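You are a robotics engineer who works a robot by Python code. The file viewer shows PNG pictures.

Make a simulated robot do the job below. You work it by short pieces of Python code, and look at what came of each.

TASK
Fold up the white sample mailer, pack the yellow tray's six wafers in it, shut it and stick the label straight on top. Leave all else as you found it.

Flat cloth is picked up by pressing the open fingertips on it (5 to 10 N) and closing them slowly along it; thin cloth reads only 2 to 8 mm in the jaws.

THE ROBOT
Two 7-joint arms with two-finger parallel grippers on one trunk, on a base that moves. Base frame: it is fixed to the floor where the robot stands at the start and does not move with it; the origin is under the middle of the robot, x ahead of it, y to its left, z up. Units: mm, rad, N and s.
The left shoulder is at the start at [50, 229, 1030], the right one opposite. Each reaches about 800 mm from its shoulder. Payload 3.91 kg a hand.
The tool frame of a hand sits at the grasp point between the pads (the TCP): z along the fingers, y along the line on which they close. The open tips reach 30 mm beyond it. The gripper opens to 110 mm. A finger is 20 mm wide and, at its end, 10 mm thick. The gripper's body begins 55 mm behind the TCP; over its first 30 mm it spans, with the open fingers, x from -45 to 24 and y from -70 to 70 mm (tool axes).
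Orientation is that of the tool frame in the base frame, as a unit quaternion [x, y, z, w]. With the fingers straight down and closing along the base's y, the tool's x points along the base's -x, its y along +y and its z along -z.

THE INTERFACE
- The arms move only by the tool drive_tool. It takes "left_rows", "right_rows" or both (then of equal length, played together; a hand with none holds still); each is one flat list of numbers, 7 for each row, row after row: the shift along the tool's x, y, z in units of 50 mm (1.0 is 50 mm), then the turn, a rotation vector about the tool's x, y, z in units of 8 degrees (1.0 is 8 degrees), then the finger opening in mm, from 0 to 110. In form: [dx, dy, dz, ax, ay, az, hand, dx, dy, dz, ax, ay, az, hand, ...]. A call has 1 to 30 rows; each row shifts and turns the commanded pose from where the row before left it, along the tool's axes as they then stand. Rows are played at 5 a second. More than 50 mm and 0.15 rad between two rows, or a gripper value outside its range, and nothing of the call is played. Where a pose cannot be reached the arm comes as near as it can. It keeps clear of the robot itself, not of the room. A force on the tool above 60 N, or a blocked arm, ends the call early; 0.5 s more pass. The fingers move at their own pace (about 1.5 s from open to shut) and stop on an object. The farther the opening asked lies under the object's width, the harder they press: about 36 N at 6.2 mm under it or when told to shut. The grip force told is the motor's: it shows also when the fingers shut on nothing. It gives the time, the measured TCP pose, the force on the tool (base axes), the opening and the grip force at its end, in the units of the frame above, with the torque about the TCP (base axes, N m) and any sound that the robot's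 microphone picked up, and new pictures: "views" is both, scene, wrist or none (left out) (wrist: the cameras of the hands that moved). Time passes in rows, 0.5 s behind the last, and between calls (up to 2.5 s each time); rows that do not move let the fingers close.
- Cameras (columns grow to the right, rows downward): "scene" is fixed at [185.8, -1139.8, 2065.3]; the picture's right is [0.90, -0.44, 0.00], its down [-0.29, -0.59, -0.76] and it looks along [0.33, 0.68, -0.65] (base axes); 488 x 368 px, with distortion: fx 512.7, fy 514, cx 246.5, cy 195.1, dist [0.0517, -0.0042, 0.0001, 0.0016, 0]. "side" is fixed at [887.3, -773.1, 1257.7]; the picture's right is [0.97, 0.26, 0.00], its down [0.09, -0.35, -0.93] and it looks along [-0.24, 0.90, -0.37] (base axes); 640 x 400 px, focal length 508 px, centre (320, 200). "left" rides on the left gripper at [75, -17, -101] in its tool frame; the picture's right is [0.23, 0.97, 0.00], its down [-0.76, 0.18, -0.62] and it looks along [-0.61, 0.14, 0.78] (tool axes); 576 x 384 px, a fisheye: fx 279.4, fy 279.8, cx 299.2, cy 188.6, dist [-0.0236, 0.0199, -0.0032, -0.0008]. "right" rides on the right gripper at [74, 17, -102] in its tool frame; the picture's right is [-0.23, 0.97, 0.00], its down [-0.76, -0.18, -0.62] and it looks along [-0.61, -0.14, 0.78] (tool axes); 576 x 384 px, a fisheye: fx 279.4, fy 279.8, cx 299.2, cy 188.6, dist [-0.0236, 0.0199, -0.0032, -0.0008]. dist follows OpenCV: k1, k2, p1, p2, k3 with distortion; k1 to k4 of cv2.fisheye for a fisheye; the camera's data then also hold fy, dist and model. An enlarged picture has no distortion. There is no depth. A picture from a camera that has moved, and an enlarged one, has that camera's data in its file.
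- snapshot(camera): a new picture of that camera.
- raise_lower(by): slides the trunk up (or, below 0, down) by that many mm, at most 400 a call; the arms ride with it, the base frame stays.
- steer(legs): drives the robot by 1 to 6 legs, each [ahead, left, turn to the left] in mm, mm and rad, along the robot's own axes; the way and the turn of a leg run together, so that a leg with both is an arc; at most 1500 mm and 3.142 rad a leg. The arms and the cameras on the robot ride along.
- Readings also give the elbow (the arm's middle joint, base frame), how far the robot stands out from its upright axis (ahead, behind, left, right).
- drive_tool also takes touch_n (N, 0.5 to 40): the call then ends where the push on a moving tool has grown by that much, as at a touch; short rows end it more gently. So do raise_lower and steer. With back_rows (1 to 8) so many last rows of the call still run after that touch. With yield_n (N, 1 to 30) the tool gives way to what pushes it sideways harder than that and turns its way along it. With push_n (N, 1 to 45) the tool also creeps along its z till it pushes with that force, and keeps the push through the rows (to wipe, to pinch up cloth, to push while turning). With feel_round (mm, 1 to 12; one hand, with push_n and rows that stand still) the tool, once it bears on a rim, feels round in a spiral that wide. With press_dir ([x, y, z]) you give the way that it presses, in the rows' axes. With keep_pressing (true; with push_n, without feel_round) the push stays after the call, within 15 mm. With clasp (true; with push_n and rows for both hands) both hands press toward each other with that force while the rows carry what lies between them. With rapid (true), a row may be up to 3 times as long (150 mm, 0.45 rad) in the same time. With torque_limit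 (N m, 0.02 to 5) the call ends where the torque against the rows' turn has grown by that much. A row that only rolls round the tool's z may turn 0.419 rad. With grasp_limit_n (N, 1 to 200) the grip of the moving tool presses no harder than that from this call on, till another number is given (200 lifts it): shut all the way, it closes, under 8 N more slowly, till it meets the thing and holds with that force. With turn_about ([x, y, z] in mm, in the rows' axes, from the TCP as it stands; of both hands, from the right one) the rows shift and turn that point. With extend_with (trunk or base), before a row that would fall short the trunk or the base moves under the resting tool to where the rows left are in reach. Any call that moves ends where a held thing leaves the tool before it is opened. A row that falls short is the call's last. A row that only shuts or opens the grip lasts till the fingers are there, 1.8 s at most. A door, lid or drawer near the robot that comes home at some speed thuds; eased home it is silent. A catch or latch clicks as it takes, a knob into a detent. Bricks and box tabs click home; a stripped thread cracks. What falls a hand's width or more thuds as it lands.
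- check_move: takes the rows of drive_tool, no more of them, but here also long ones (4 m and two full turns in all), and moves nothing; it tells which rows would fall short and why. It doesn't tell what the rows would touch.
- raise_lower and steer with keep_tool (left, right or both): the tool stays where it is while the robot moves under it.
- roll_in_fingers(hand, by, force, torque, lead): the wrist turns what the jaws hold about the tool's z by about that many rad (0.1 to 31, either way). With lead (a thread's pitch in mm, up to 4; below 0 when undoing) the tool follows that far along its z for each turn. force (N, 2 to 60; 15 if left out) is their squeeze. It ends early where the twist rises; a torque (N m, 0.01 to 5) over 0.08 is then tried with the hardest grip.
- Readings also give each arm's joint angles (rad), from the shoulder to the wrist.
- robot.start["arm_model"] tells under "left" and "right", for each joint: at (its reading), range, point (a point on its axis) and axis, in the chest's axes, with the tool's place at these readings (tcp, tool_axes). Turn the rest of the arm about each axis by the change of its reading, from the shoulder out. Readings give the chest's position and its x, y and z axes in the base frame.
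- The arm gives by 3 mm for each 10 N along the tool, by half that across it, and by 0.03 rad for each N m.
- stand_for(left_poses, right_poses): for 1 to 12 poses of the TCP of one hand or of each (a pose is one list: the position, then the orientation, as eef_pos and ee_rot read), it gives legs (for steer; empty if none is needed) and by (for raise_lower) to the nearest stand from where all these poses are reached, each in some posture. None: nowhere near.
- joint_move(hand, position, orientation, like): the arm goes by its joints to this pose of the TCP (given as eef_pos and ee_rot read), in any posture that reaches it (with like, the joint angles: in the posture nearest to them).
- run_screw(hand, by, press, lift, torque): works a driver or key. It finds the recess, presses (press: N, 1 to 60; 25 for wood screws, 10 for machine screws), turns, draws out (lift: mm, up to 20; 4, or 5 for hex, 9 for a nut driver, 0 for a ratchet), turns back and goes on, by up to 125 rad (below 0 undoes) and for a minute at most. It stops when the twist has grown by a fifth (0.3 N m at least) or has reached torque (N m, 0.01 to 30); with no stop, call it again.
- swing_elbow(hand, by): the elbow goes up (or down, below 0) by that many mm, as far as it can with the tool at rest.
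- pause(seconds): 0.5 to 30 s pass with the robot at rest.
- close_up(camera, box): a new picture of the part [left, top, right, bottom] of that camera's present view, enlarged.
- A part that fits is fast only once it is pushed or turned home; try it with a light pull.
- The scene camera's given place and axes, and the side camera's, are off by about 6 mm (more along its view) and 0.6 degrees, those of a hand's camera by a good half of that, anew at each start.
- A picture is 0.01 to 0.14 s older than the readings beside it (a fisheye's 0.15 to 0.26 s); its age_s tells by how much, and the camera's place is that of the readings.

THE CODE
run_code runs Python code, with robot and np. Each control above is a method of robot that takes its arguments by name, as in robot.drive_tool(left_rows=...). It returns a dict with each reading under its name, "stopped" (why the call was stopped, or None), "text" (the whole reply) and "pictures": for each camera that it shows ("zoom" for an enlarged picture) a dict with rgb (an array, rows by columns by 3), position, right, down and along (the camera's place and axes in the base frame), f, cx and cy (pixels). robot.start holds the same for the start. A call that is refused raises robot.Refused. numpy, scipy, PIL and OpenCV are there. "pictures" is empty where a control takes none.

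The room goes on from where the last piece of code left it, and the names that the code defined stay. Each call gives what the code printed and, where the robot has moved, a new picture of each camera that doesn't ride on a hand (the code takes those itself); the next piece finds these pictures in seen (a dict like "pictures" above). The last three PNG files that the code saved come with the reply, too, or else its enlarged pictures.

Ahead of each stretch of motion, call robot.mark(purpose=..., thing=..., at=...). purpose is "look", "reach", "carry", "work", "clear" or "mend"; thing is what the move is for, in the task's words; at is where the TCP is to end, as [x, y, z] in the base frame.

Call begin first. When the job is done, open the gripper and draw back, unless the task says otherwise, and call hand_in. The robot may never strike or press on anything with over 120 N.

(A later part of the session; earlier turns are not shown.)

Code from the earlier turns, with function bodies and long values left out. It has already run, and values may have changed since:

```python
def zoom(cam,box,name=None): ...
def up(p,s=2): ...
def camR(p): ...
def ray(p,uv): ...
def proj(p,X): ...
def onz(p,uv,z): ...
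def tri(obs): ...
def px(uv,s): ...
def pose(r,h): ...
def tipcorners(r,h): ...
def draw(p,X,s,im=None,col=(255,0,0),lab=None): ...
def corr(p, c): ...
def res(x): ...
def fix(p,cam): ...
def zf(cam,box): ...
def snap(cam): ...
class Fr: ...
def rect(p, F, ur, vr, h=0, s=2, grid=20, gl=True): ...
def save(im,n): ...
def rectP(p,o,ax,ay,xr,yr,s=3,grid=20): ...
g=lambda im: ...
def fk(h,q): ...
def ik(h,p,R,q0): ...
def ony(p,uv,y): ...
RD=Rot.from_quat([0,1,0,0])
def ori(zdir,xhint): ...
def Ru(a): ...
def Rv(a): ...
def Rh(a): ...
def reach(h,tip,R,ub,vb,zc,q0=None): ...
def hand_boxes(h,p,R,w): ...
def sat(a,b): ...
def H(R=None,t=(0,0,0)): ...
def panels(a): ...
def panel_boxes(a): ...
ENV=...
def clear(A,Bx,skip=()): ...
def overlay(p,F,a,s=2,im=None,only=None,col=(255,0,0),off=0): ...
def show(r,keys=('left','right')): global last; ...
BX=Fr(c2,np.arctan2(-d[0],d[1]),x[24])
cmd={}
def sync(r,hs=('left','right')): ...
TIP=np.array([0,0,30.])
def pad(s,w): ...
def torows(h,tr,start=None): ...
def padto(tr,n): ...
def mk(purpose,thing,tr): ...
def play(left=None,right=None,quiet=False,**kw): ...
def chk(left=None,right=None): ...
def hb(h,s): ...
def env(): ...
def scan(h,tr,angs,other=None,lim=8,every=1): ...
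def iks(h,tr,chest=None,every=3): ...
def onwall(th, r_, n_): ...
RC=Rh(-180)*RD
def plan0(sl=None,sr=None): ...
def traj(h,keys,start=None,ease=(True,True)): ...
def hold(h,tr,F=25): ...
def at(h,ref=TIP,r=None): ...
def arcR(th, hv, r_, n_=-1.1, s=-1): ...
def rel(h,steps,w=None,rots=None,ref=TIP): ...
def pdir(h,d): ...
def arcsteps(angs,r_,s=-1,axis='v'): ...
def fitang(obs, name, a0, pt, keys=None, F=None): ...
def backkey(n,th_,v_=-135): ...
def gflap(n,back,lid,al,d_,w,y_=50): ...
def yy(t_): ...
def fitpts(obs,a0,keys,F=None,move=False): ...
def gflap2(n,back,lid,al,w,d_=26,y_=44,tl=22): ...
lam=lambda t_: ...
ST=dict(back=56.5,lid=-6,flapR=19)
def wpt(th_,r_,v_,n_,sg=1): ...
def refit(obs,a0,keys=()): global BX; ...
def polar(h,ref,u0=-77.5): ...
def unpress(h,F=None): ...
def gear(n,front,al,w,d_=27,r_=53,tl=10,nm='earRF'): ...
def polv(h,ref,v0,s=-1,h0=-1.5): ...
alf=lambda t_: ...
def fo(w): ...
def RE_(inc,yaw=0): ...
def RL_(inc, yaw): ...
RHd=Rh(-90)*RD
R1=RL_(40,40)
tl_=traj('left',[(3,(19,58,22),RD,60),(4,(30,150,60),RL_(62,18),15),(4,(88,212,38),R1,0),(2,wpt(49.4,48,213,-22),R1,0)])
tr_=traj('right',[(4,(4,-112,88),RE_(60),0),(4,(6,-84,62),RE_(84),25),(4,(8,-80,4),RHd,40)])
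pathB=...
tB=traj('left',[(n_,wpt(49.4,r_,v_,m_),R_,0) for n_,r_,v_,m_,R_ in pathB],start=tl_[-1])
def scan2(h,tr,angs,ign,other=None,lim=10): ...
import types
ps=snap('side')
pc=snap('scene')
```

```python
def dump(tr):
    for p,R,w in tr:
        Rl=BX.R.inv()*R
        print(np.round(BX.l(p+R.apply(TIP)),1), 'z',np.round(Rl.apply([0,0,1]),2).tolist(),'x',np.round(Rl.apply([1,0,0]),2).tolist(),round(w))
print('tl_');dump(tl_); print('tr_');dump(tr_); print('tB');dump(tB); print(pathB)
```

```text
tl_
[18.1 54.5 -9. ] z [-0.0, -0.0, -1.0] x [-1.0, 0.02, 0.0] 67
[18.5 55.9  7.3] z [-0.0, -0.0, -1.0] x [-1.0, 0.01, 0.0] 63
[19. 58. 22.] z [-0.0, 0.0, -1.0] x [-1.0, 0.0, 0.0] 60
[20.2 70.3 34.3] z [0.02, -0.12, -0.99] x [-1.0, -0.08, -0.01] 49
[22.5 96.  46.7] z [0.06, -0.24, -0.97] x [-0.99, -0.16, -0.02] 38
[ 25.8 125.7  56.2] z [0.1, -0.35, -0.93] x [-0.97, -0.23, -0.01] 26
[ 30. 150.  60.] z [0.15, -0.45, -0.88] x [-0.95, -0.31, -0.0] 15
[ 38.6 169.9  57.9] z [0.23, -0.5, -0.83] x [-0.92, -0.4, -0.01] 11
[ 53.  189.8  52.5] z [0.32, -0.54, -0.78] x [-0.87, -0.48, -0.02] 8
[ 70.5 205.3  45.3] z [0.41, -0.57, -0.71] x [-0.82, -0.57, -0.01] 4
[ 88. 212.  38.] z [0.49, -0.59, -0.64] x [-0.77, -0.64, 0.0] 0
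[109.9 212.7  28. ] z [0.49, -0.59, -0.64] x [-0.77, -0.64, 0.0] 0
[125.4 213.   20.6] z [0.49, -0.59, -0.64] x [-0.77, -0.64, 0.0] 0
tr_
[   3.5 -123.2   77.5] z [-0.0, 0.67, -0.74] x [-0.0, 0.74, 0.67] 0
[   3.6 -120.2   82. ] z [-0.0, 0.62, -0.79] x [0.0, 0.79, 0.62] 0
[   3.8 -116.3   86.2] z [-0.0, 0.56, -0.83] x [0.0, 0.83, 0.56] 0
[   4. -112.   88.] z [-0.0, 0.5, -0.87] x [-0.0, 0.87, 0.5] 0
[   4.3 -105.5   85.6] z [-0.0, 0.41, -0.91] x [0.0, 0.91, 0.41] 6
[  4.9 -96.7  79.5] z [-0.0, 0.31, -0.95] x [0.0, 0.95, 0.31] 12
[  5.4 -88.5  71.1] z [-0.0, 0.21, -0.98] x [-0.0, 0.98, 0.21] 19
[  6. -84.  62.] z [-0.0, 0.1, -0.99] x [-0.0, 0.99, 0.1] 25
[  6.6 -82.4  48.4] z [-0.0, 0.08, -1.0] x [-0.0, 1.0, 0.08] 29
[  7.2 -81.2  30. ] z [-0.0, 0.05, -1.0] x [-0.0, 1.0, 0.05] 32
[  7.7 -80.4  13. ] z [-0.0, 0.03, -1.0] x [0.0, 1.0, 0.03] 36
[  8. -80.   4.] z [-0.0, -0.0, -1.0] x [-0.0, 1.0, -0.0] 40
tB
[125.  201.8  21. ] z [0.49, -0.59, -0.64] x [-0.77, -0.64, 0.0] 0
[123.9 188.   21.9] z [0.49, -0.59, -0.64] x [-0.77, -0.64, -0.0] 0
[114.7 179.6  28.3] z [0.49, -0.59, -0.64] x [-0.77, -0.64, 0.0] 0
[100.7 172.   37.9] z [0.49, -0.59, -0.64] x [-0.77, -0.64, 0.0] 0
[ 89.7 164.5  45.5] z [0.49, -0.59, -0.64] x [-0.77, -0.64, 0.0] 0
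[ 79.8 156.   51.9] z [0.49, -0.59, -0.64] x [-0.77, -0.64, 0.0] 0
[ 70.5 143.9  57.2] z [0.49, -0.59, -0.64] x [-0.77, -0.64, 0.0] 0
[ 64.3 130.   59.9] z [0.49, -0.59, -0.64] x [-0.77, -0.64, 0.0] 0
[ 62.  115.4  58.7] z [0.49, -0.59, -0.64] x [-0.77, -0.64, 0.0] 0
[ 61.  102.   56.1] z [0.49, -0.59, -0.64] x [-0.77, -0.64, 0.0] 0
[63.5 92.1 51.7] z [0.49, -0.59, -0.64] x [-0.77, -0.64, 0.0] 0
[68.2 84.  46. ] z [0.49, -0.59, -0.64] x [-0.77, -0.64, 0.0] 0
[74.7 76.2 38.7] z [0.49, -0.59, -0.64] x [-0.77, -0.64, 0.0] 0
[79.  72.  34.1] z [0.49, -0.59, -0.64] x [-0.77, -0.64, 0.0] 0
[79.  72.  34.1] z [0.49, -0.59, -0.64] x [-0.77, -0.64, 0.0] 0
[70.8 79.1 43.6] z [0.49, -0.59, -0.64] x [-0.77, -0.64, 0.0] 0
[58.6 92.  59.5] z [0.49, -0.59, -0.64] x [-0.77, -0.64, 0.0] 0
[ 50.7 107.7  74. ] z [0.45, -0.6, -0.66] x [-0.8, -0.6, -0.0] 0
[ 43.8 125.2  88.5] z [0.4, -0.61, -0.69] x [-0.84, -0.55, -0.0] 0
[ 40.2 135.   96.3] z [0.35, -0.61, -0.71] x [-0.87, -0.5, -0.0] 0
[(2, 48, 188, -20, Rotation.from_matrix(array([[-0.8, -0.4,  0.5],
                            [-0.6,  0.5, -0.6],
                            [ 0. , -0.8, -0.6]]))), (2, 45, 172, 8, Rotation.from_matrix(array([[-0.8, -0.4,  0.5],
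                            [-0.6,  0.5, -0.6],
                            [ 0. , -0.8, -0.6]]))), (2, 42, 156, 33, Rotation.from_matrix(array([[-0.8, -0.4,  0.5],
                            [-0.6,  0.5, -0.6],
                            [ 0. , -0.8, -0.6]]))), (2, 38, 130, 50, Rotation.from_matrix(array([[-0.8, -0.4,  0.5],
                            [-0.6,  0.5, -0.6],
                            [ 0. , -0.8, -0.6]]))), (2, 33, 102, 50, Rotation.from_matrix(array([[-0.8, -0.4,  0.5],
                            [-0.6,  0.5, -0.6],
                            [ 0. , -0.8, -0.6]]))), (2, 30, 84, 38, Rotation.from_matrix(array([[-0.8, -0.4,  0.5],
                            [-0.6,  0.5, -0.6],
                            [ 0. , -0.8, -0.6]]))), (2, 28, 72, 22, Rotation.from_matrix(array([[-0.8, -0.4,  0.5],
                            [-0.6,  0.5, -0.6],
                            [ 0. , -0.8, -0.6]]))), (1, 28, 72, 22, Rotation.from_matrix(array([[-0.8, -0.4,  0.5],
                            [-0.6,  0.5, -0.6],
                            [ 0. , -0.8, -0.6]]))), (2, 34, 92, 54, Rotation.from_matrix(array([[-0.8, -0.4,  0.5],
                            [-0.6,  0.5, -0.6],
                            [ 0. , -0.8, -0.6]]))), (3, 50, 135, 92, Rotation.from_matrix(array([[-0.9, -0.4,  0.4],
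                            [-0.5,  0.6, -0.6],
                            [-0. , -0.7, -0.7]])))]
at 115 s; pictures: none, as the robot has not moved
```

```python
print([(n,np.round(c_),np.round(e_)) for n,c_,R_,e_ in ENV])
for inc,yaw in((40,40),(45,45),(50,45),(45,55),(40,50),(50,55)):
    R1=RL_(inc,yaw)
    for key in((42,210,-14),(44,212,-18),(44,200,-19),(46,188,-19)):
        tip=np.array(wpt(49.4,*key)); s=(BX.w(tip-R1.apply(TIP)),BX.R*R1,0)
        print(inc,yaw,key,clear(hb('left',s),panel_boxes(ST)+env())[:4])
```

```text
[('table', array([107., 232., -18.]), array([307., 628.,  15.])), ('card', array([174., 455., 132.]), array([  3., 212., 152.])), ('cardback', array([235., 455.,  70.]), array([ 55., 212.,  70.])), ('tray', array([-58., 507.,  10.]), array([122., 173.,  13.]))]
40 40 (42, 210, -14) [(4.2, 'f-', 'earLB'), (9.3, 'f+', 'earLB'), (10.2, 'f+', 'card'), (13.9, 'f-', 'card')]
40 40 (44, 212, -18) [(5.9, 'f+', 'card'), (8.2, 'f-', 'earLB'), (9.6, 'f-', 'card'), (10.5, 'F+', 'card')]
40 40 (44, 200, -19) [(-0.9, 'f-', 'earLB'), (4.2, 'f+', 'earLB'), (11.0, 'F+', 'card'), (13.4, 'F-', 'earLB')]
40 40 (46, 188, -19) [(-10.5, 'f-', 'earLB'), (-5.4, 'f+', 'earLB'), (5.3, 'F-', 'earLB'), (8.2, 'F+', 'earLB')]
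45 45 (42, 210, -14) [(4.0, 'f-', 'earLB'), (8.7, 'f+', 'earLB'), (12.0, 'f+', 'card'), (15.4, 'f-', 'card')]
45 45 (44, 212, -18) [(7.8, 'f-', 'earLB'), (7.9, 'f+', 'card'), (11.4, 'f-', 'card'), (12.5, 'f+', 'earLB')]
45 45 (44, 200, -19) [(-2.0, 'f-', 'earLB'), (2.7, 'f+', 'earLB'), (11.1, 'F-', 'earLB'), (14.1, 'F+', 'card')]
45 45 (46, 188, -19) [(-12.3, 'f-', 'earLB'), (-7.6, 'f+', 'earLB'), (3.8, 'F-', 'earLB'), (7.4, 'F+', 'earLB')]
50 45 (42, 210, -14) [(3.8, 'f-', 'earLB'), (8.6, 'f+', 'earLB'), (12.4, 'f+', 'card'), (16.0, 'f-', 'card')]
50 45 (44, 212, -18) [(7.5, 'f-', 'earLB'), (8.4, 'f+', 'card'), (12.0, 'f-', 'card'), (12.3, 'f+', 'earLB')]
50 45 (44, 200, -19) [(-2.6, 'f-', 'earLB'), (2.2, 'f+', 'earLB'), (9.1, 'F-', 'earLB'), (13.9, 'F+', 'earLB')]
50 45 (46, 188, -19) [(-13.2, 'f-', 'earLB'), (-8.4, 'f+', 'earLB'), (1.8, 'F-', 'earLB'), (6.6, 'F+', 'earLB')]
45 55 (42, 210, -14) [(3.9, 'f-', 'earLB'), (7.7, 'f+', 'earLB'), (14.2, 'f+', 'card'), (16.9, 'f-', 'card')]
45 55 (44, 212, -18) [(7.4, 'f-', 'earLB'), (10.5, 'f+', 'card'), (11.2, 'f+', 'earLB'), (13.2, 'f-', 'card')]
45 55 (44, 200, -19) [(-3.1, 'f-', 'earLB'), (0.7, 'f+', 'earLB'), (10.3, 'F-', 'earLB'), (12.9, 'F+', 'earLB')]
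45 55 (46, 188, -19) [(-14.1, 'f-', 'earLB'), (-10.3, 'f+', 'earLB'), (4.7, 'F-', 'earLB'), (7.2, 'F+', 'earLB')]
40 50 (42, 210, -14) [(4.2, 'f-', 'earLB'), (8.4, 'f+', 'earLB'), (12.8, 'f+', 'card'), (15.8, 'f-', 'card')]
40 50 (44, 212, -18) [(7.9, 'f-', 'earLB'), (8.8, 'f+', 'card'), (11.8, 'f-', 'card'), (12.1, 'f+', 'earLB')]
40 50 (44, 200, -19) [(-2.0, 'f-', 'earLB'), (2.2, 'f+', 'earLB'), (12.4, 'F-', 'earLB'), (14.1, 'F+', 'earLB')]
40 50 (46, 188, -19) [(-12.4, 'f-', 'earLB'), (-8.2, 'f+', 'earLB'), (5.9, 'F-', 'earLB'), (7.7, 'F+', 'earLB')]
50 55 (42, 210, -14) [(3.7, 'f-', 'earLB'), (7.5, 'f+', 'earLB'), (14.5, 'f+', 'card'), (17.2, 'f-', 'card')]
50 55 (44, 212, -18) [(7.1, 'f-', 'earLB'), (10.8, 'f+', 'card'), (10.9, 'f+', 'earLB'), (13.6, 'f-', 'card')]
50 55 (44, 200, -19) [(-3.7, 'f-', 'earLB'), (0.2, 'f+', 'earLB'), (8.4, 'F-', 'earLB'), (12.3, 'F+', 'earLB')]
50 55 (46, 188, -19) [(-13.8, 'f-', 'earLB'), (-10.9, 'f+', 'earLB'), (2.8, 'F-', 'earLB'), (6.7, 'F+', 'earLB')]
at 115 s; pictures: none, as the robot has not moved
```

```python
R1=RL_(40,46); thb=49.4
RHd=Rh(-90)*RD
tl_=traj('left',[(3,(19,58,22),RD,60),(4,(30,150,60),RL_(62,20),15),(4,(86,210,38),R1,0),(2,wpt(thb,43,210,-17),R1,0)])
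tr_=traj('right',[(4,(4,-110,88),RE_(60),0),(4,(5,-72,60),RE_(84),45),(5,(5,-62,3),RHd,70)])
scan('left',tl_,ST,other=tr_); print('--'); scan('right',tr_,ST,other=tl_)
chk(left=tl_,right=tr_)
pB=[(1,44,200,-19),(1,44,195,-3),(1,43,186,16),(1,42,172,33),(1,40,152,47),(2,37,127,52),(2,33,102,50),(2,30,84,38),(2,28,72,22),(1,28,72,22),(2,34,92,54)]
thf=79.6
kB=[(n,wpt(thb,r_,v_,n_),R1,0) for n,r_,v_,n_ in pB]
RF0=RL_(40,40)
kT=[(3,(30,150,92),RL_(42,42),0),(3,(-60,205,92),RF0,0),(3,wpt(thf,62,205,-52,-1),RF0,0),(2,wpt(thf,44,186,-44,-1),RF0,0)]
pF=[(2,42,182,-10,40),(2,42,172,22,32),(2,40,152,44,22),(2,37,127,52,10),(2,33,102,50,0),(2,30,84,38,0),(2,28,72,23,0),(1,28,72,23,0),(2,36,92,56,0)]
kF=[(n,wpt(thf,r_,v_,n_,-1),RL_(40,yw),0) for n,r_,v_,n_,yw in pF]
tB=traj('left',kB+kT+kF,start=tl_[-1]); print(len(tB))
nB=sum(k[0] for k in kB); nT=sum(k[0] for k in kT)
def ang_(i):
    a=dict(ST)
    if i>=nB-1: a['earLB']=85
    return a
for i,s in enumerate(tB):
    ign=('earLB',) if i<nB else (('earLF',) if i>=nB+nT else ())
    c_=[q for q in clear(hb('left',s),panel_boxes(ang_(i))+env()+[('o_'+b_[0],)+b_[1:] for b_ in hb('right',tr_[-1])]) if q[0]<(22 if q[2][:2]=='o_' else 10) and not(q[2] in ign and q[1][0] in 'fF')]
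    if c_: print(i,c_[:4])
iks('left',tl_+tB,every=5)
```

```text
0 [(-9.0, 'f+', 'base'), (-8.9, 'f-', 'base'), (-5.4, 'f+', 'table'), (-5.3, 'f-', 'table')]
1 [(7.3, 'f+', 'base'), (7.3, 'f-', 'base')]
11 [(3.4, 'f-', 'earLB'), (5.8, 'f+', 'earLB')]
12 [(5.8, 'f-', 'earLB')]
--
12 [(3.0, 'f+', 'base'), (3.0, 'f-', 'base'), (6.6, 'f+', 'table'), (6.6, 'f-', 'table')]
every row is in reach
44
16 [(1.0, 'f+', 'earLB'), (5.6, 'f-', 'earLB')]
17 [(6.9, 'f-', 'earLB'), (7.5, 'f+', 'earLB')]
23 [(8.6, 'f-', 'earLF')]
26 [(3.1, 'f-', 'earLF'), (6.2, 'f+', 'earLF')]
0 [1.42, 0.33, -1.67, 1.71, -1.73, 1.45, -1.7] 0.0 elbow [-46.8 342.9 251. ]
5 [1.4, 0.82, -1.5, 2.06, -1.71, 1.21, -1.58] 0.0 elbow [-119.5  475.   261.9]
10 [1.04, 1.23, -1.4, 2.15, -2.24, 0.56, -1.13] 0.0 elbow [-235.6  547.9  239.6]
15 [1.04, 1.15, -1.38, 2.14, -2.29, 0.62, -1.07] 0.0 elbow [-215.   536.9  229.1]
20 [1.02, 0.96, -1.34, 2.26, -2.5, 0.88, -0.82] 0.0 elbow [-174.2  504.7  201.9]
25 [1.0, 0.79, -1.37, 2.13, -2.59, 0.9, -0.79] 0.0 elbow [-144.4  467.4  175.8]
30 [1.09, 1.05, -1.31, 2.35, -2.34, 0.89, -0.9] 0.0 elbow [-188.8  521.7  224.5]
35 [0.55, 1.66, -1.05, 2.48, -1.58, 0.32, -1.84] 57.5 elbow [-338.2  572.8  311.2]
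40 [-0.15, 1.48, -0.65, 2.48, -2.61, 0.24, -1.11] 54.0 elbow [-332.3  570.1  256.3]
45 [0.35, 1.2, -0.72, 2.41, -1.95, 0.74, -1.72] 0.0 elbow [-285.4  546.3  186.2]
50 [0.56, 0.89, -0.83, 2.17, -1.66, 1.01, -2.18] 0.0 elbow [-221.7  494.6  131.4]
55 [0.56, 0.87, -0.85, 2.19, -1.7, 1.01, -2.13] 0.0 elbow [-218.5  489.   126.2]
56 [0.58, 0.88, -0.82, 2.15, -1.64, 1.04, -2.18] 0.0 elbow [-215.1  491.4  131.9]
at 115 s; pictures: scene, side
```

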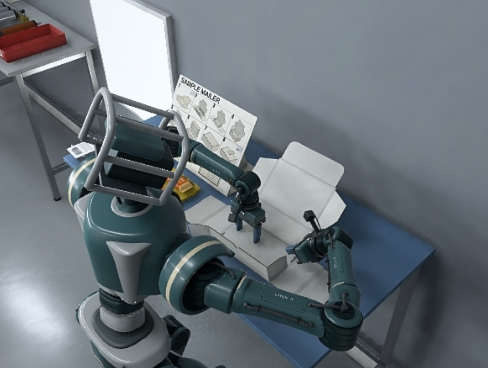

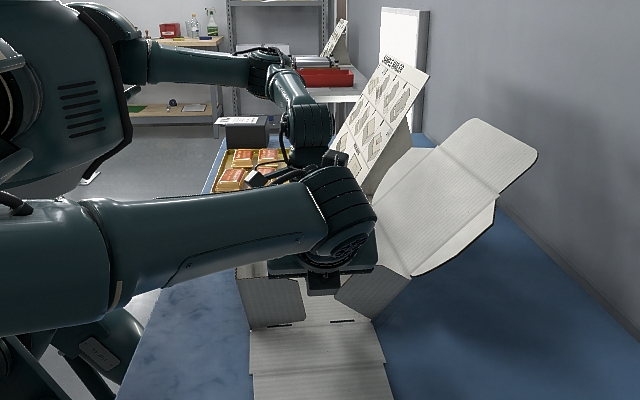

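```python
tl_=traj('left',[(3,(19,58,22),RD,60),(4,(30,152,60),RL_(62,20),15),(4,(84,213,39),R1,0),(2,wpt(thb,43,212,-17),R1,0)])
scan('left',tl_,ST,other=tr_)
pB=[(1,44,200,-19),(1,44,195,-3),(1,43,186,16),(1,42,172,33),(1,40,152,47),(2,37,127,52),(2,33,102,50),(2,30,84,38),(2,28,72,22),(1,28,72,22)]
kB=[(n,wpt(thb,r_,v_,n_),R1,0) for n,r_,v_,n_ in pB]
RF0=RL_(40,-15)
kT=[(3,(46,78,66),RL_(41,38),0),(3,(6,140,88),RL_(42,16),0),(3,(-62,208,74),RL_(41,-6),0),(2,wpt(thf,52,214,-42,-1),RF0,0),(2,wpt(thf,42,180,-48,-1),RF0,0)]
pF=[(2,42,178,-14,-15),(2,42,170,22,-15),(2,40,152,44,-15),(2,37,127,52,-12),(2,33,102,50,-8),(2,30,84,38,-4),(2,28,72,23,0),(1,28,72,23,0),(3,40,86,62,0)]
kF=[(n,wpt(thf,r_,v_,n_,-1),RL_(40,yw),0) for n,r_,v_,n_,yw in pF]
tB=traj('left',kB+kT+kF,start=tl_[-1]); print(len(tB)); torows('left',tB,start=tl_[-1])
nB=sum(k[0] for k in kB); nT=sum(k[0] for k in kT); print(nB,nT)
def ang_(i):
    a=dict(ST)
    if i>=nB+5: a['earLB']=85
    return a
for i,s in enumerate(tB):
    ign=('earLB',) if i<nB+5 else (('earLF',) if i>=nB+nT else ())
    c_=[q for q in clear(hb('left',s),panel_boxes(ang_(i))+env()+[('o_'+b_[0],)+b_[1:] for b_ in hb('right',tr_[-1])]) if q[0]<(22 if q[2][:2]=='o_' else 10) and not(q[2] in ign and q[1][0] in 'fF')]
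    if c_: print(i,c_[:4])
iks('left',tl_+tB,every=4)
chk(left=tl_+tB,right=tr_)
```

```text
0 [(-9.0, 'f+', 'base'), (-8.9, 'f-', 'base'), (-5.4, 'f+', 'table'), (-5.3, 'f-', 'table')]
1 [(7.3, 'f+', 'base'), (7.3, 'f-', 'base')]
11 [(5.8, 'f-', 'earLB')]
12 [(7.5, 'f-', 'earLB')]
45
14 13
25 [(6.4, 'f-', 'earLF'), (8.6, 'f+', 'earLF')]
26 [(-1.7, 'F-', 'earLF'), (1.2, 'f-', 'earLF'), (3.4, 'f+', 'earLF'), (6.8, 'F+', 'earLF')]
0 [1.42, 0.33, -1.67, 1.71, -1.73, 1.45, -1.7] 0.0 elbow [-46.8 342.9 251. ]
4 [1.43, 0.65, -1.53, 1.97, -1.71, 1.33, -1.58] 0.0 elbow [-85.2 432.1 263.4]
8 [1.26, 1.19, -1.49, 2.18, -1.87, 0.79, -1.47] 0.0 elbow [-213.5  542.   259.2]
12 [1.06, 1.16, -1.44, 2.01, -2.17, 0.51, -1.23] 0.0 elbow [-215.9  537.9  231.4]
16 [1.05, 1.14, -1.37, 2.21, -2.34, 0.69, -0.99] 0.0 elbow [-211.6  535.   228.3]
20 [1.03, 0.96, -1.35, 2.26, -2.5, 0.88, -0.81] 0.0 elbow [-173.7  504.9  203.3]
24 [1.01, 0.81, -1.37, 2.15, -2.58, 0.91, -0.78] 0.0 elbow [-146.6  472.1  180.2]
28 [1.06, 0.85, -1.38, 2.19, -2.46, 0.88, -0.88] 0.0 elbow [-147.5  480.7  195.2]
32 [1.04, 1.17, -1.21, 2.24, -1.6, 0.78, -1.85] 0.0 elbow [-218.6  539.7  233.8]
36 [0.88, 1.47, -1.23, 2.26, -1.01, 0.91, -2.83] 0.0 elbow [-298.6  568.7  271.5]
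40 [0.85, 1.35, -1.28, 2.28, -1.13, 0.87, -2.78] 0.0 elbow [-273.1  560.5  245.9]
44 [0.96, 1.16, -1.25, 2.06, -1.1, 1.0, -2.74] 0.0 elbow [-222.8  538.9  223.4]
48 [1.0, 1.03, -1.29, 2.06, -1.25, 0.89, -2.52] 0.0 elbow [-190.8  517.7  208. ]
52 [0.95, 0.98, -1.33, 2.19, -1.59, 0.74, -2.13] 0.0 elbow [-185.7  508.7  193. ]
56 [0.98, 0.99, -1.3, 2.16, -1.55, 0.76, -2.13] 0.0 elbow [-183.6  509.7  198.8]
57 [0.99, 0.99, -1.29, 2.13, -1.5, 0.78, -2.16] 0.0 elbow [-182.   509.7  201.2]
every row is in reach
at 115 s; pictures: scene, side
```

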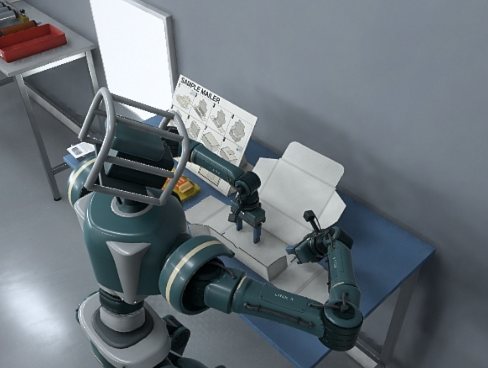

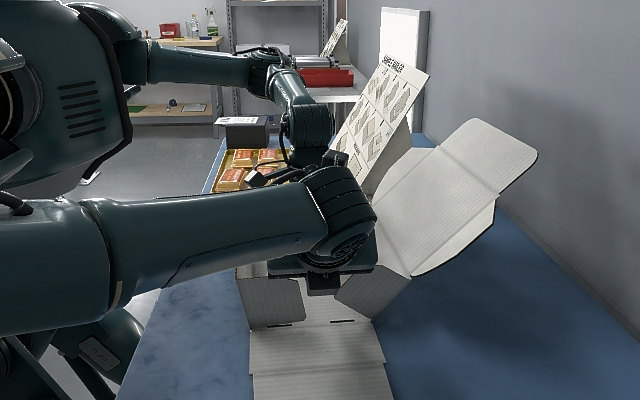

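```python
mk('reach','left back ear of the mailer (right hand goes to hold the base)',tl_)
r=play(left=tl_,right=tr_)
tr=rel('right',[(0,0,-1.5),(0,0,-1.5),(0,0,-1),(0,0,0),(0,0,0),(0,0,0),(0,0,0)])
mk('work','hold the mailer base down',tr)
r=hold('right',tr,38)
ps=snap('side'); pl=snap('left')
save(overlay(ps,BX,ST,2),'a.png'); save(overlay(pl,BX,ST,2),'b.png')
```

```text
t 118.7 stopped: None
left tip [119.  211.2  17.9] z [0.54, -0.54, -0.65] x [-0.7, -0.71, 0.01] F [-1.2  0.3 -0.5] w 0.0 28.0 elb [-211.3  538.6  229. ] q [1.07, 1.16, -1.44, 2.0, -2.12, 0.51, -1.27]
right tip [  6.1 -62.4   2.8] z [0.0, 0.01, -1.0] x [-0.0, 1.0, 0.01] F [ 0.4  0.  -0.6] w 70.0 0.1 elb [ -69.6 -336.7  324. ] q [1.7, 0.52, -1.96, 1.89, -1.57, 1.23, -0.29]
["left joints allow a turn about the tool's z of: [2.793, -5.236]", "right joints allow a turn about the tool's z of: [3.491, -2.618]"]
   left meas-cmd [ 1.  -0.6 -2. ] [ 0.1  0.6 -0.8] tq [-0.01, -0.01, 0.02]
   right meas-cmd [ 1.  -0.5 -0.2] [ 0.3 -0.1  0. ] tq [-0.0, -0.01, -0.01]
t 120.3 stopped: None
right tip [  4.9 -61.3  -0.9] z [0.0, 0.0, -1.0] x [-0.0, 1.0, 0.0] F [-5.1 -7.9 37.6] w 70.0 0.1 elb [ -66.  -336.5  319.8] q [1.68, 0.52, -1.96, 1.88, -1.57, 1.23, -0.3]
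["right joints allow a turn about the tool's z of: [3.316, -2.618]"]
   right meas-cmd [0. 0. 0.] [0. 0. 0.] tq [-0.21, 0.39, 0.01]
at 120 s; pictures: scene, side, a.png, b.png
```

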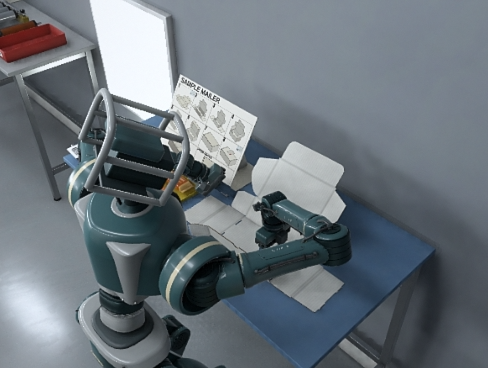

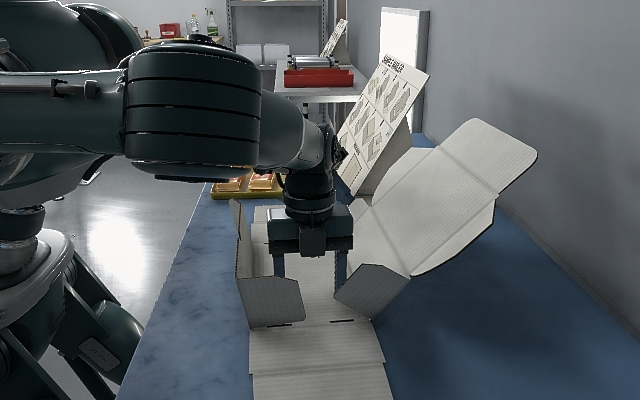

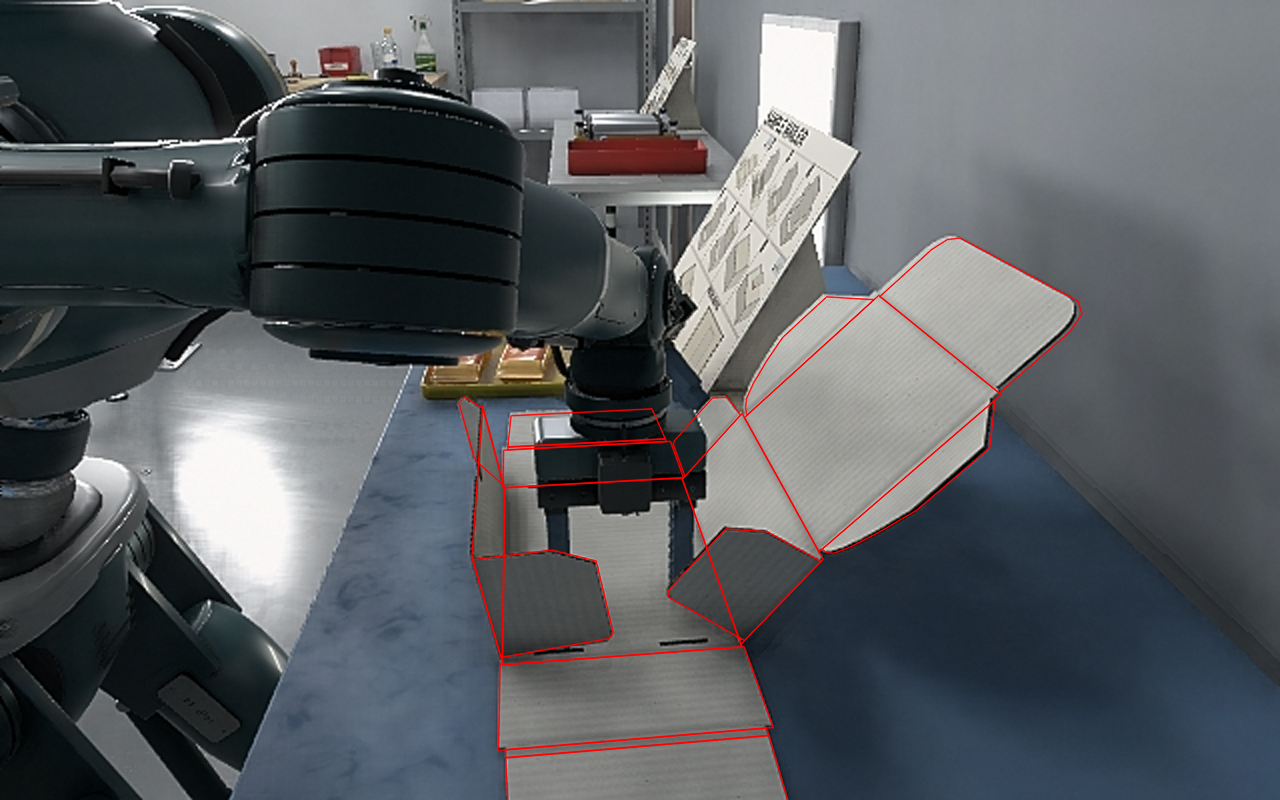

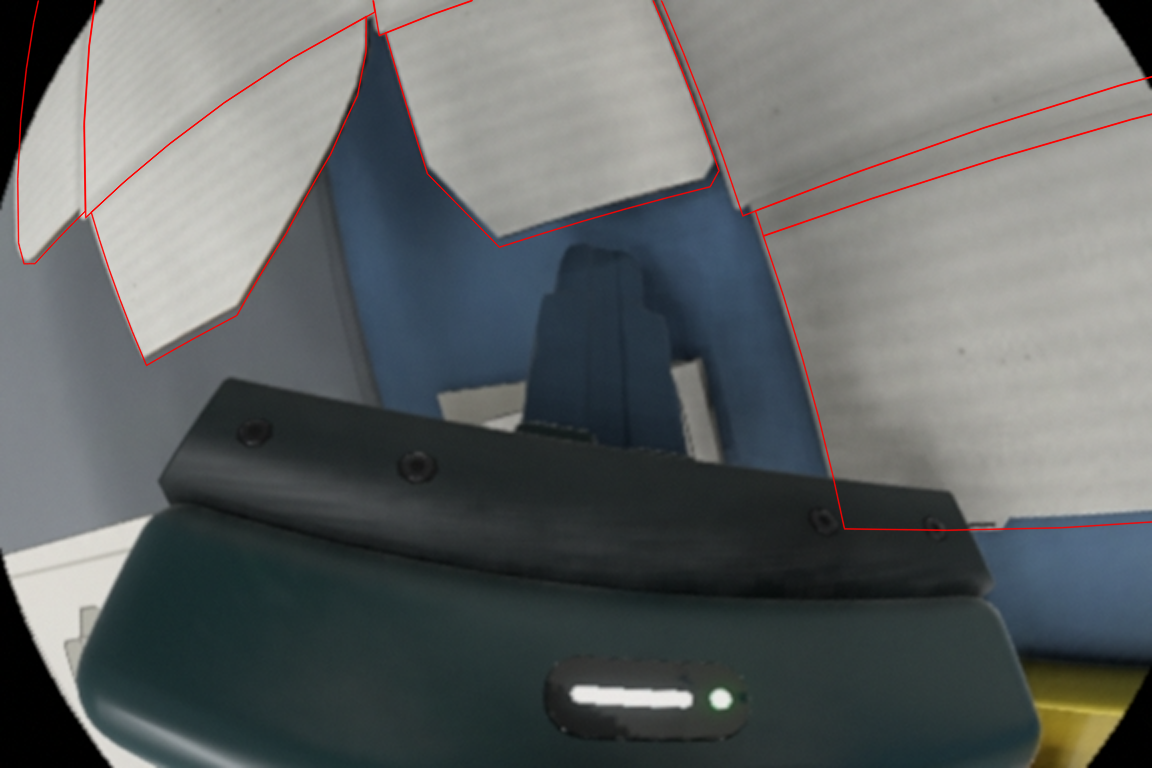

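```python
RF0=RL_(40,-8)
kB=[(n,wpt(thb,r_,v_,n_),R1,0) for n,r_,v_,n_ in pB]
kT=[(3,(46,78,66),RL_(41,38),0),(3,(6,140,88),RL_(42,18),0),(3,(-66,208,74),RL_(41,0),0),(2,wpt(thf,52,212,-46,-1),RF0,0),(2,wpt(thf,42,180,-51,-1),RF0,0)]
tB=traj('left',kB+kT)
scan2('left',tB,ang_,('earLB',))
mk('work','fold in the left back ear of the mailer',tB)
r=play(left=tB)
ps=snap('side'); pl=snap('left'); pr=snap('right')
a_=dict(ST,earLB=82)
save(overlay(pr,BX,a_,2),'a.png'); save(overlay(pl,BX,a_,2),'b.png')
```

```text
25 [(9.1, 'f-', 'earLF')]
26 [(2.8, 'F-', 'earLF'), (5.9, 'f-', 'earLF'), (8.2, 'f+', 'earLF')]
t 126.7 stopped: None
left tip [-134.3  183.4   33.1] z [-0.12, -0.76, -0.64] x [-0.99, 0.15, 0.01] F [ 0.1 -0.3 -0.3] w 0.0 27.9 elb [-293.9  568.8  264. ] q [0.96, 1.45, -1.46, 2.37, -1.16, 0.73, -2.72]
["left joints allow a turn about the tool's z of: [0.175, -5.76]"]
   left meas-cmd [1.4 3.4 2.4] [-0.1  0.7 -0.6] tq [-0.0, -0.03, -0.01]
at 127 s; pictures: scene, side, a.png, b.png
```

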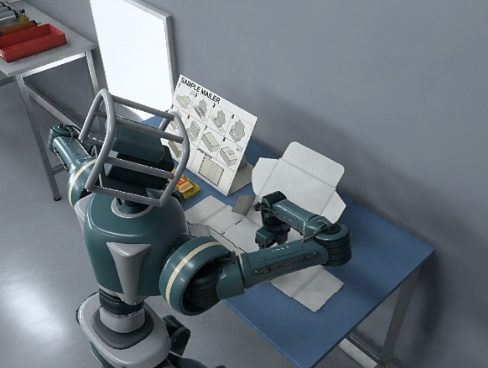

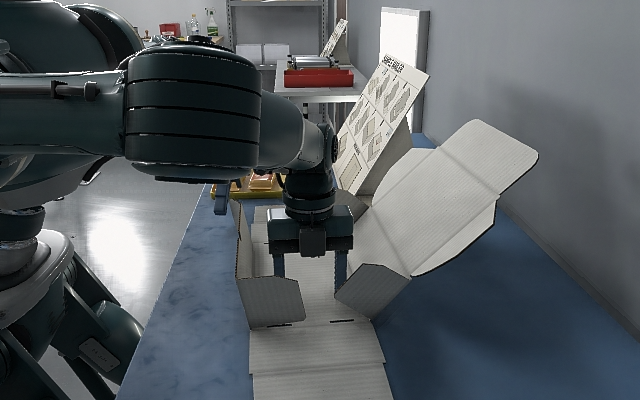

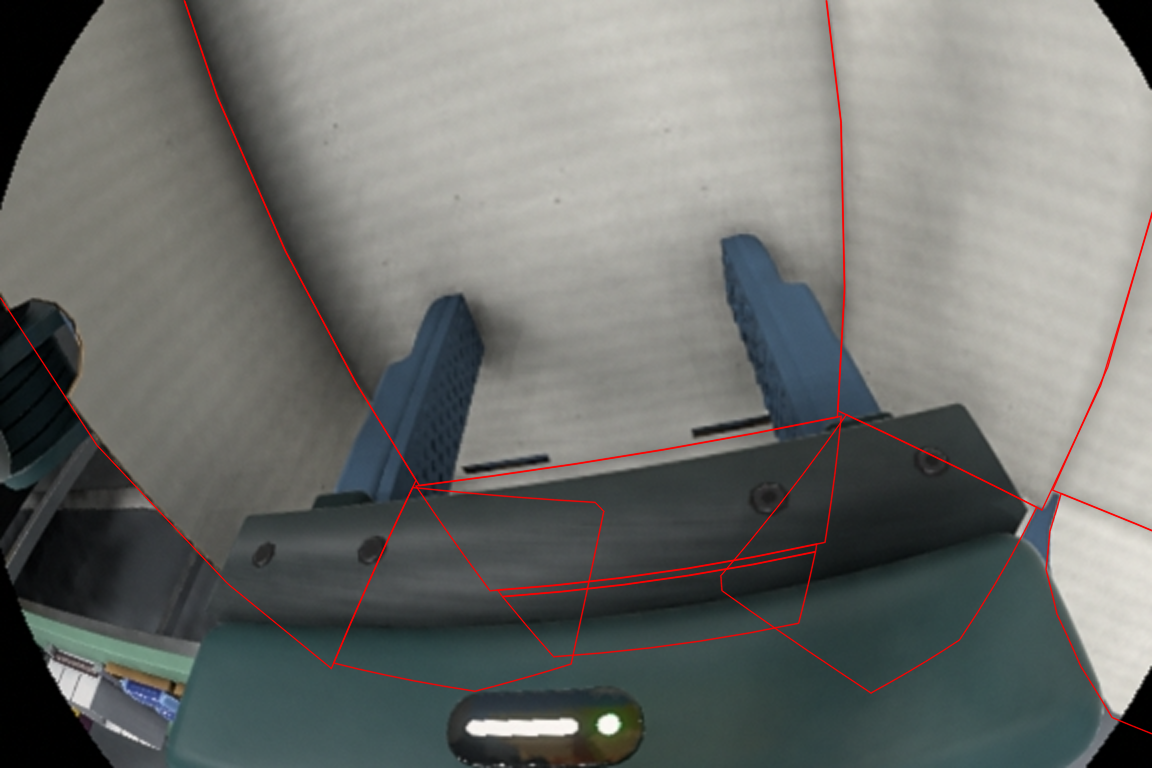

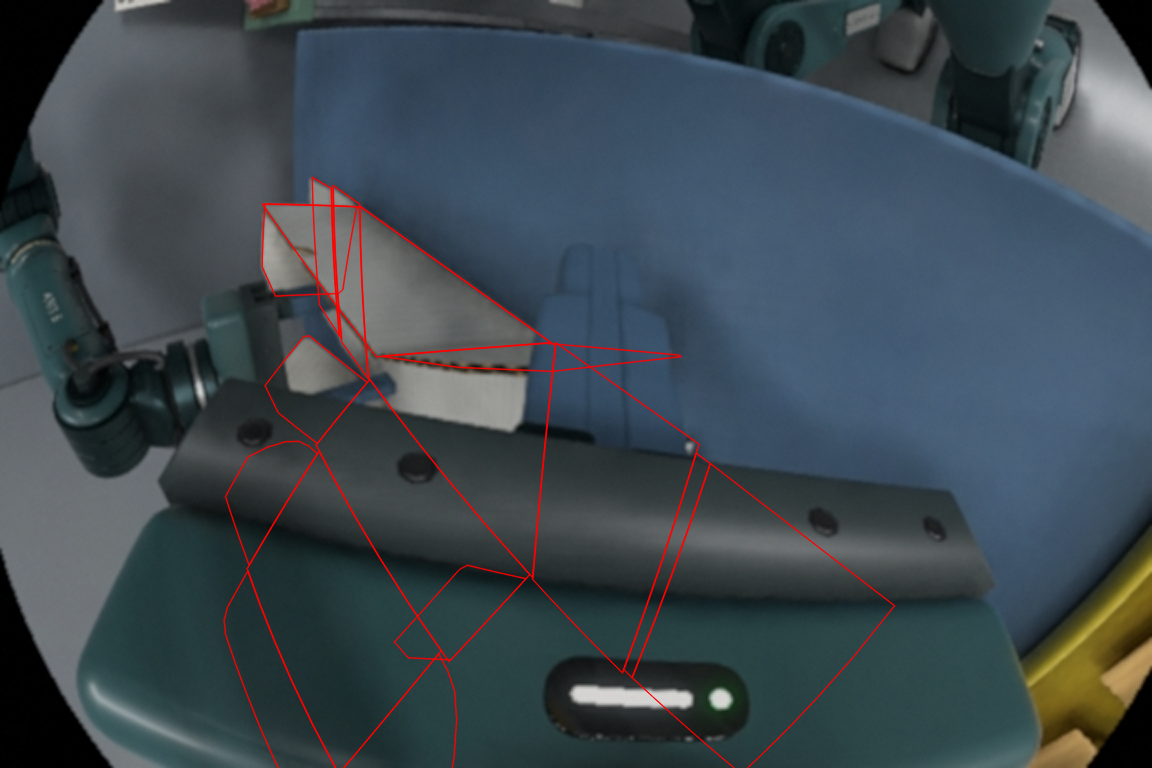

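```python
z1=zf('scene',[185,170,305,260]); save(overlay(z1,BX,a_,2),'a.png'); print(z1['rgb'].shape)
```

```text
(372, 488, 3)
at 127 s; pictures: a.png
```

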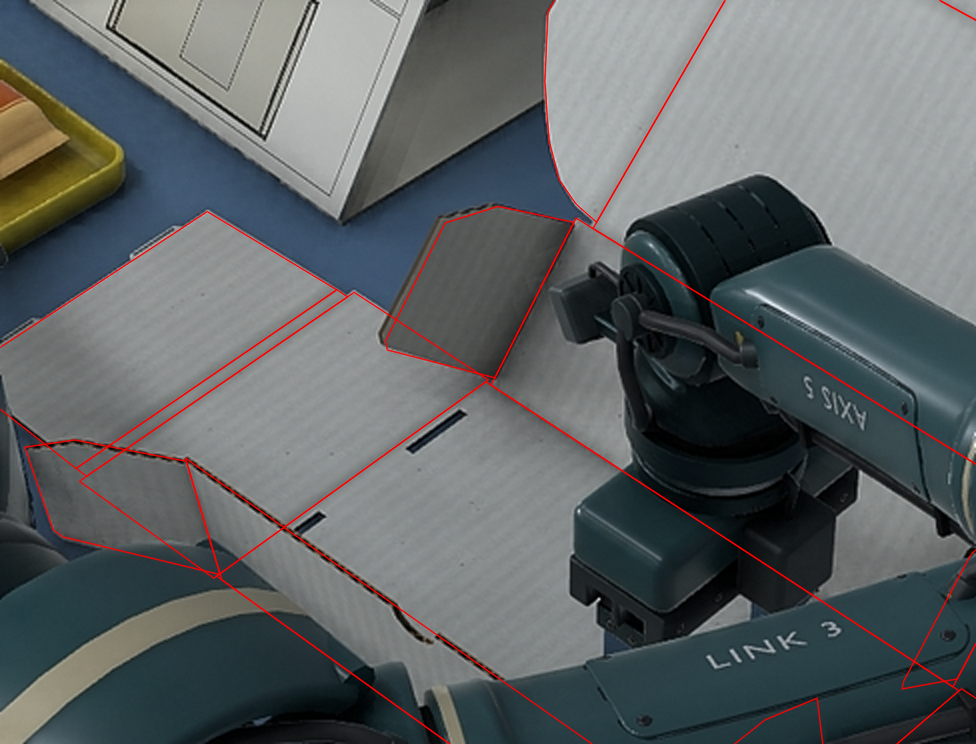

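```python
ST['earLB']=80
pF=[(2,42,178,-14,-8),(2,42,170,22,-8),(2,40,152,44,-8),(2,37,127,52,-6),(2,33,102,50,-4),(2,30,84,38,-2),(2,28,72,23,0),(1,28,72,23,0),(2,36,84,58,0)]
kF=[(n,wpt(thf,r_,v_,n_,-1),RL_(40,yw),0) for n,r_,v_,n_,yw in pF]
WP=80; RP=RL_(86.7,0)
kP=[(3,(-4,112,92),RL_(48,0),0),(3,(0,190,108),RL_(64,0),35),(3,(0,284,62),RL_(80,0),WP,pad(1,WP)),(3,(0,294,9),RP,WP,pad(1,WP))]
tF=traj('left',kF+kP); print(len(tF)); torows('left',tF); nF=sum(k[0] for k in kF)
def ang_(i):
    a=dict(ST)
    if i>=8: a['earLF']=85
    return a
for i,s in enumerate(tF):
    ign=('earLF',) if i<nF else ()
    c_=[q for q in clear(hb('left',s),panel_boxes(ang_(i))+env()+[('o_'+b_[0],)+b_[1:] for b_ in hb('right',cmd['right'])]) if q[0]<(22 if q[2][:2]=='o_' else 10) and not(q[2] in ign and q[1][0] in 'fF')]
    if c_: print(i,c_[:4])
iks('left',tF,every=4); print(RP.apply(pad(1,WP)),RP.apply(pad(-1,WP)))
```

```text
29
12 [(6.6, 'motor', 'earLF'), (8.4, 'body', 'earLF')]
13 [(2.7, 'motor', 'earLF'), (5.7, 'body', 'earLF')]
14 [(2.7, 'motor', 'earLF'), (5.7, 'body', 'earLF')]
15 [(9.0, 'motor', 'earLF'), (9.3, 'body', 'earLF')]
17 [(-10.7, 'F+', 'earLF'), (4.3, 'F-', 'earLF'), (7.3, 'f+', 'earLF')]
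18 [(1.6, 'F+', 'earLF'), (3.5, 'f+', 'earLF')]
19 [(6.4, 'f+', 'earLF')]
28 [(9.2, 'f+', 'inL')]
0 [0.98, 1.41, -1.45, 2.35, -1.17, 0.73, -2.69] 0.0 elbow [-284.7  566.   260. ]
4 [1.07, 1.23, -1.4, 2.14, -1.12, 0.84, -2.65] 0.0 elbow [-232.6  547.9  240.3]
8 [1.11, 1.07, -1.44, 2.11, -1.27, 0.76, -2.42] 0.0 elbow [-192.7  525.4  225.5]
12 [1.08, 1.0, -1.48, 2.2, -1.58, 0.66, -2.08] 0.0 elbow [-177.6  511.7  211.2]
16 [1.11, 1.0, -1.44, 2.14, -1.47, 0.7, -2.16] 0.0 elbow [-174.8  511.7  216.6]
20 [1.35, 1.02, -1.38, 2.12, -1.38, 1.05, -2.07] 0.0 elbow [-167.9  516.9  260.3]
24 [1.46, 1.1, -1.43, 2.11, -1.46, 1.4, -2.08] 0.0 elbow [-186.1  530.5  281.3]
28 [1.38, 1.02, -1.57, 2.09, -1.71, 1.43, -2.01] 0.0 elbow [-167.3  516.7  262.1]
28 [1.38, 1.02, -1.57, 2.09, -1.71, 1.43, -2.01] 0.0 elbow [-167.3  516.7  262.1]
[  0.   38.2 -32.3] [  0.  -41.7 -27.6]
at 127 s; pictures: none, as the robot has not moved
```

```python
pF[-1]=(2,46,78,60,0)
kF=[(n,wpt(thf,r_,v_,n_,-1),RL_(40,yw),0) for n,r_,v_,n_,yw in pF]
kP=[(3,(-4,100,98),RL_(50,0),0),(3,(0,186,110),RL_(66,0),35),(3,(0,284,62),RL_(80,0),WP,pad(1,WP)),(3,(0,294,9),RP,WP,pad(1,WP))]
tF=traj('left',kF+kP); torows('left',tF)
bad=[]
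for i,s in enumerate(tF):
    if i<16: continue
    c_=[q for q in clear(hb('left',s),panel_boxes(ang_(i))+env()+[('o_'+b_[0],)+b_[1:] for b_ in hb('right',cmd['right'])]) if q[0]<(22 if q[2][:2]=='o_' else 10)]
    if c_: print(i,c_[:4]); bad+=[q for q in c_ if q[0]<0]
if not bad:
    mk('work','fold in the left front ear of the mailer',tF[:nF])
    r=play(left=tF)
    ST['earLF']=83
    pl=snap('left'); z1=zf('scene',[185,170,305,260])
    save(overlay(z1,BX,ST,2),'a.png'); save(overlay(pl,BX,ST,2),'b.png')
```

```text
16 [(-7.8, 'F+', 'earLF'), (7.2, 'F-', 'earLF')]
17 [(3.7, 'F+', 'earLF')]
20 [(9.2, 'f+', 'earLF')]
28 [(9.2, 'f+', 'inL')]
at 127 s; pictures: none, as the robot has not moved
```

```python
pF[-1]=(2,56,78,52,0)
kF=[(n,wpt(thf,r_,v_,n_,-1),RL_(40,yw),0) for n,r_,v_,n_,yw in pF]
kP=[(3,(-8,104,102),RL_(50,0),0),(3,(0,188,112),RL_(66,0),35),(3,(0,284,62),RL_(80,0),WP,pad(1,WP)),(3,(0,294,9),RP,WP,pad(1,WP))]
tF=traj('left',kF+kP); torows('left',tF)
for i,s in enumerate(tF):
    if i<16: continue
    c_=[q for q in clear(hb('left',s),panel_boxes(ang_(i))+env()) if q[0]<8]
    if c_: print(i,c_[:4])
mk('work','fold in the left front ear of the mailer',tF[:nF])
r=play(left=tF)
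ST['earLF']=83
pl=snap('left'); z1=zf('scene',[185,170,305,260])
save(overlay(z1,BX,ST,2),'a.png'); save(overlay(pl,BX,ST,2),'b.png')
```

```text
16 [(-0.9, 'F+', 'earLF')]
t 133.0 stopped: None
left tip [  1.1 257.6  11.1] z [-0.01, -0.06, -1.0] x [-1.0, 0.02, 0.01] F [0.  0.  0.2] w 79.8 0.1 elb [-163.3  516.1  276.1] q [1.47, 1.03, -1.67, 2.07, -1.67, 1.38, -2.04]
["left joints allow a turn about the tool's z of: [0.873, -5.061]"]
   left meas-cmd [ 1.4  3.7 -0.2] [-0.2  0.6 -0.9] tq [0.01, 0.04, -0.02]
at 133 s; pictures: scene, side, a.png, b.png
```

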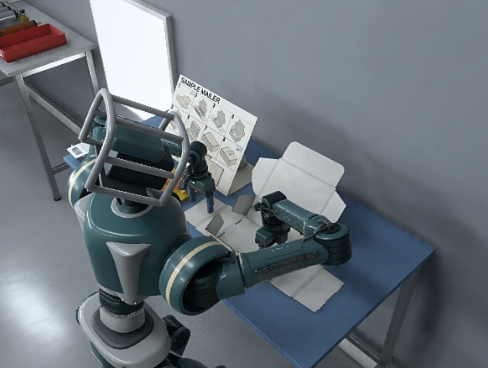

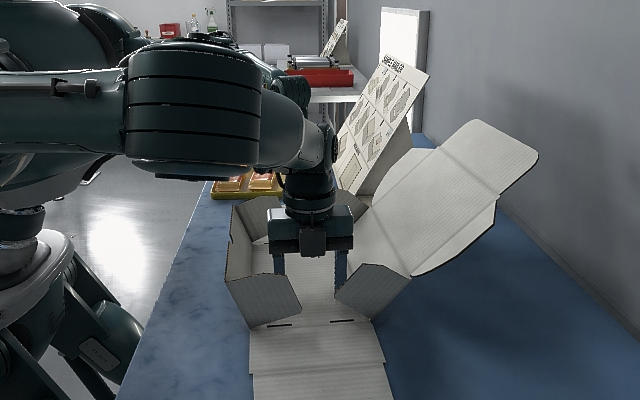

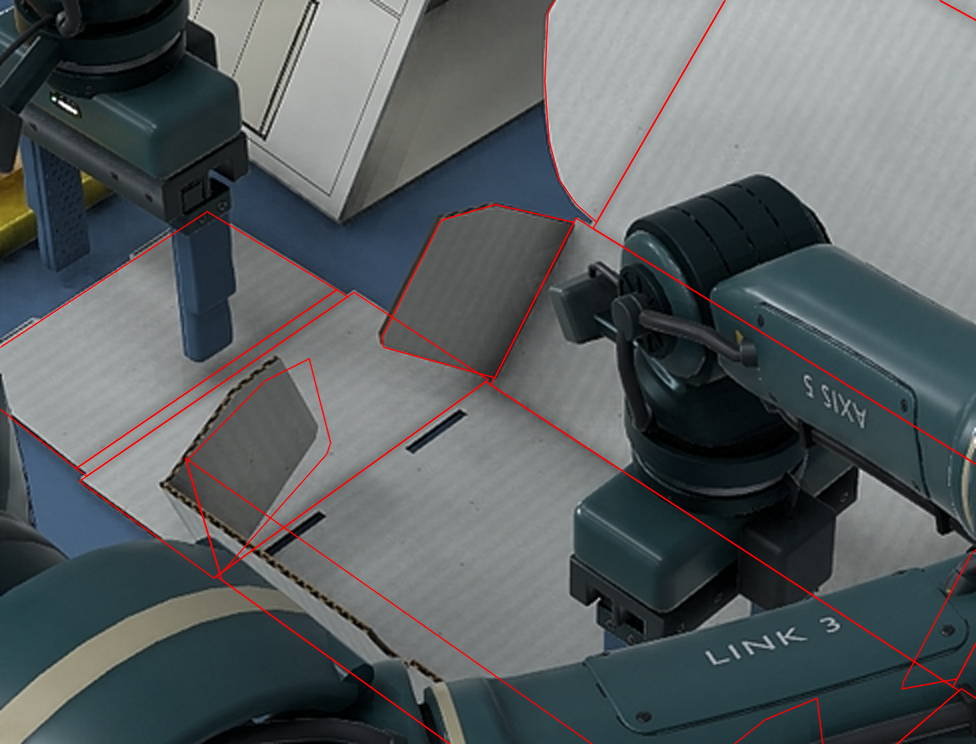

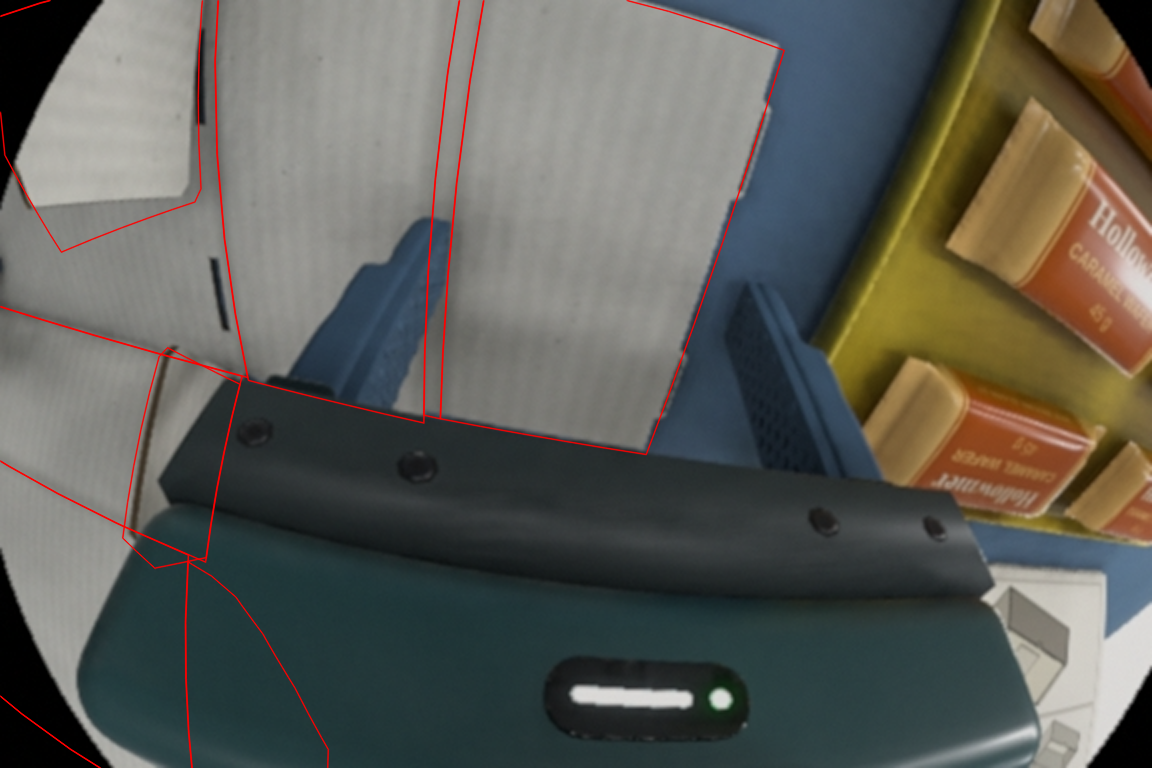

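```python
z2=zf('side',[205,215,435,360]); a_=dict(ST,front=67)
save(overlay(z2,BX,a_,2),'a.png'); save(up(z2,2),'b.png'); save(overlay(z1,BX,a_,2),'c.png')
```

```text
at 133 s; pictures: a.png, b.png, c.png
```

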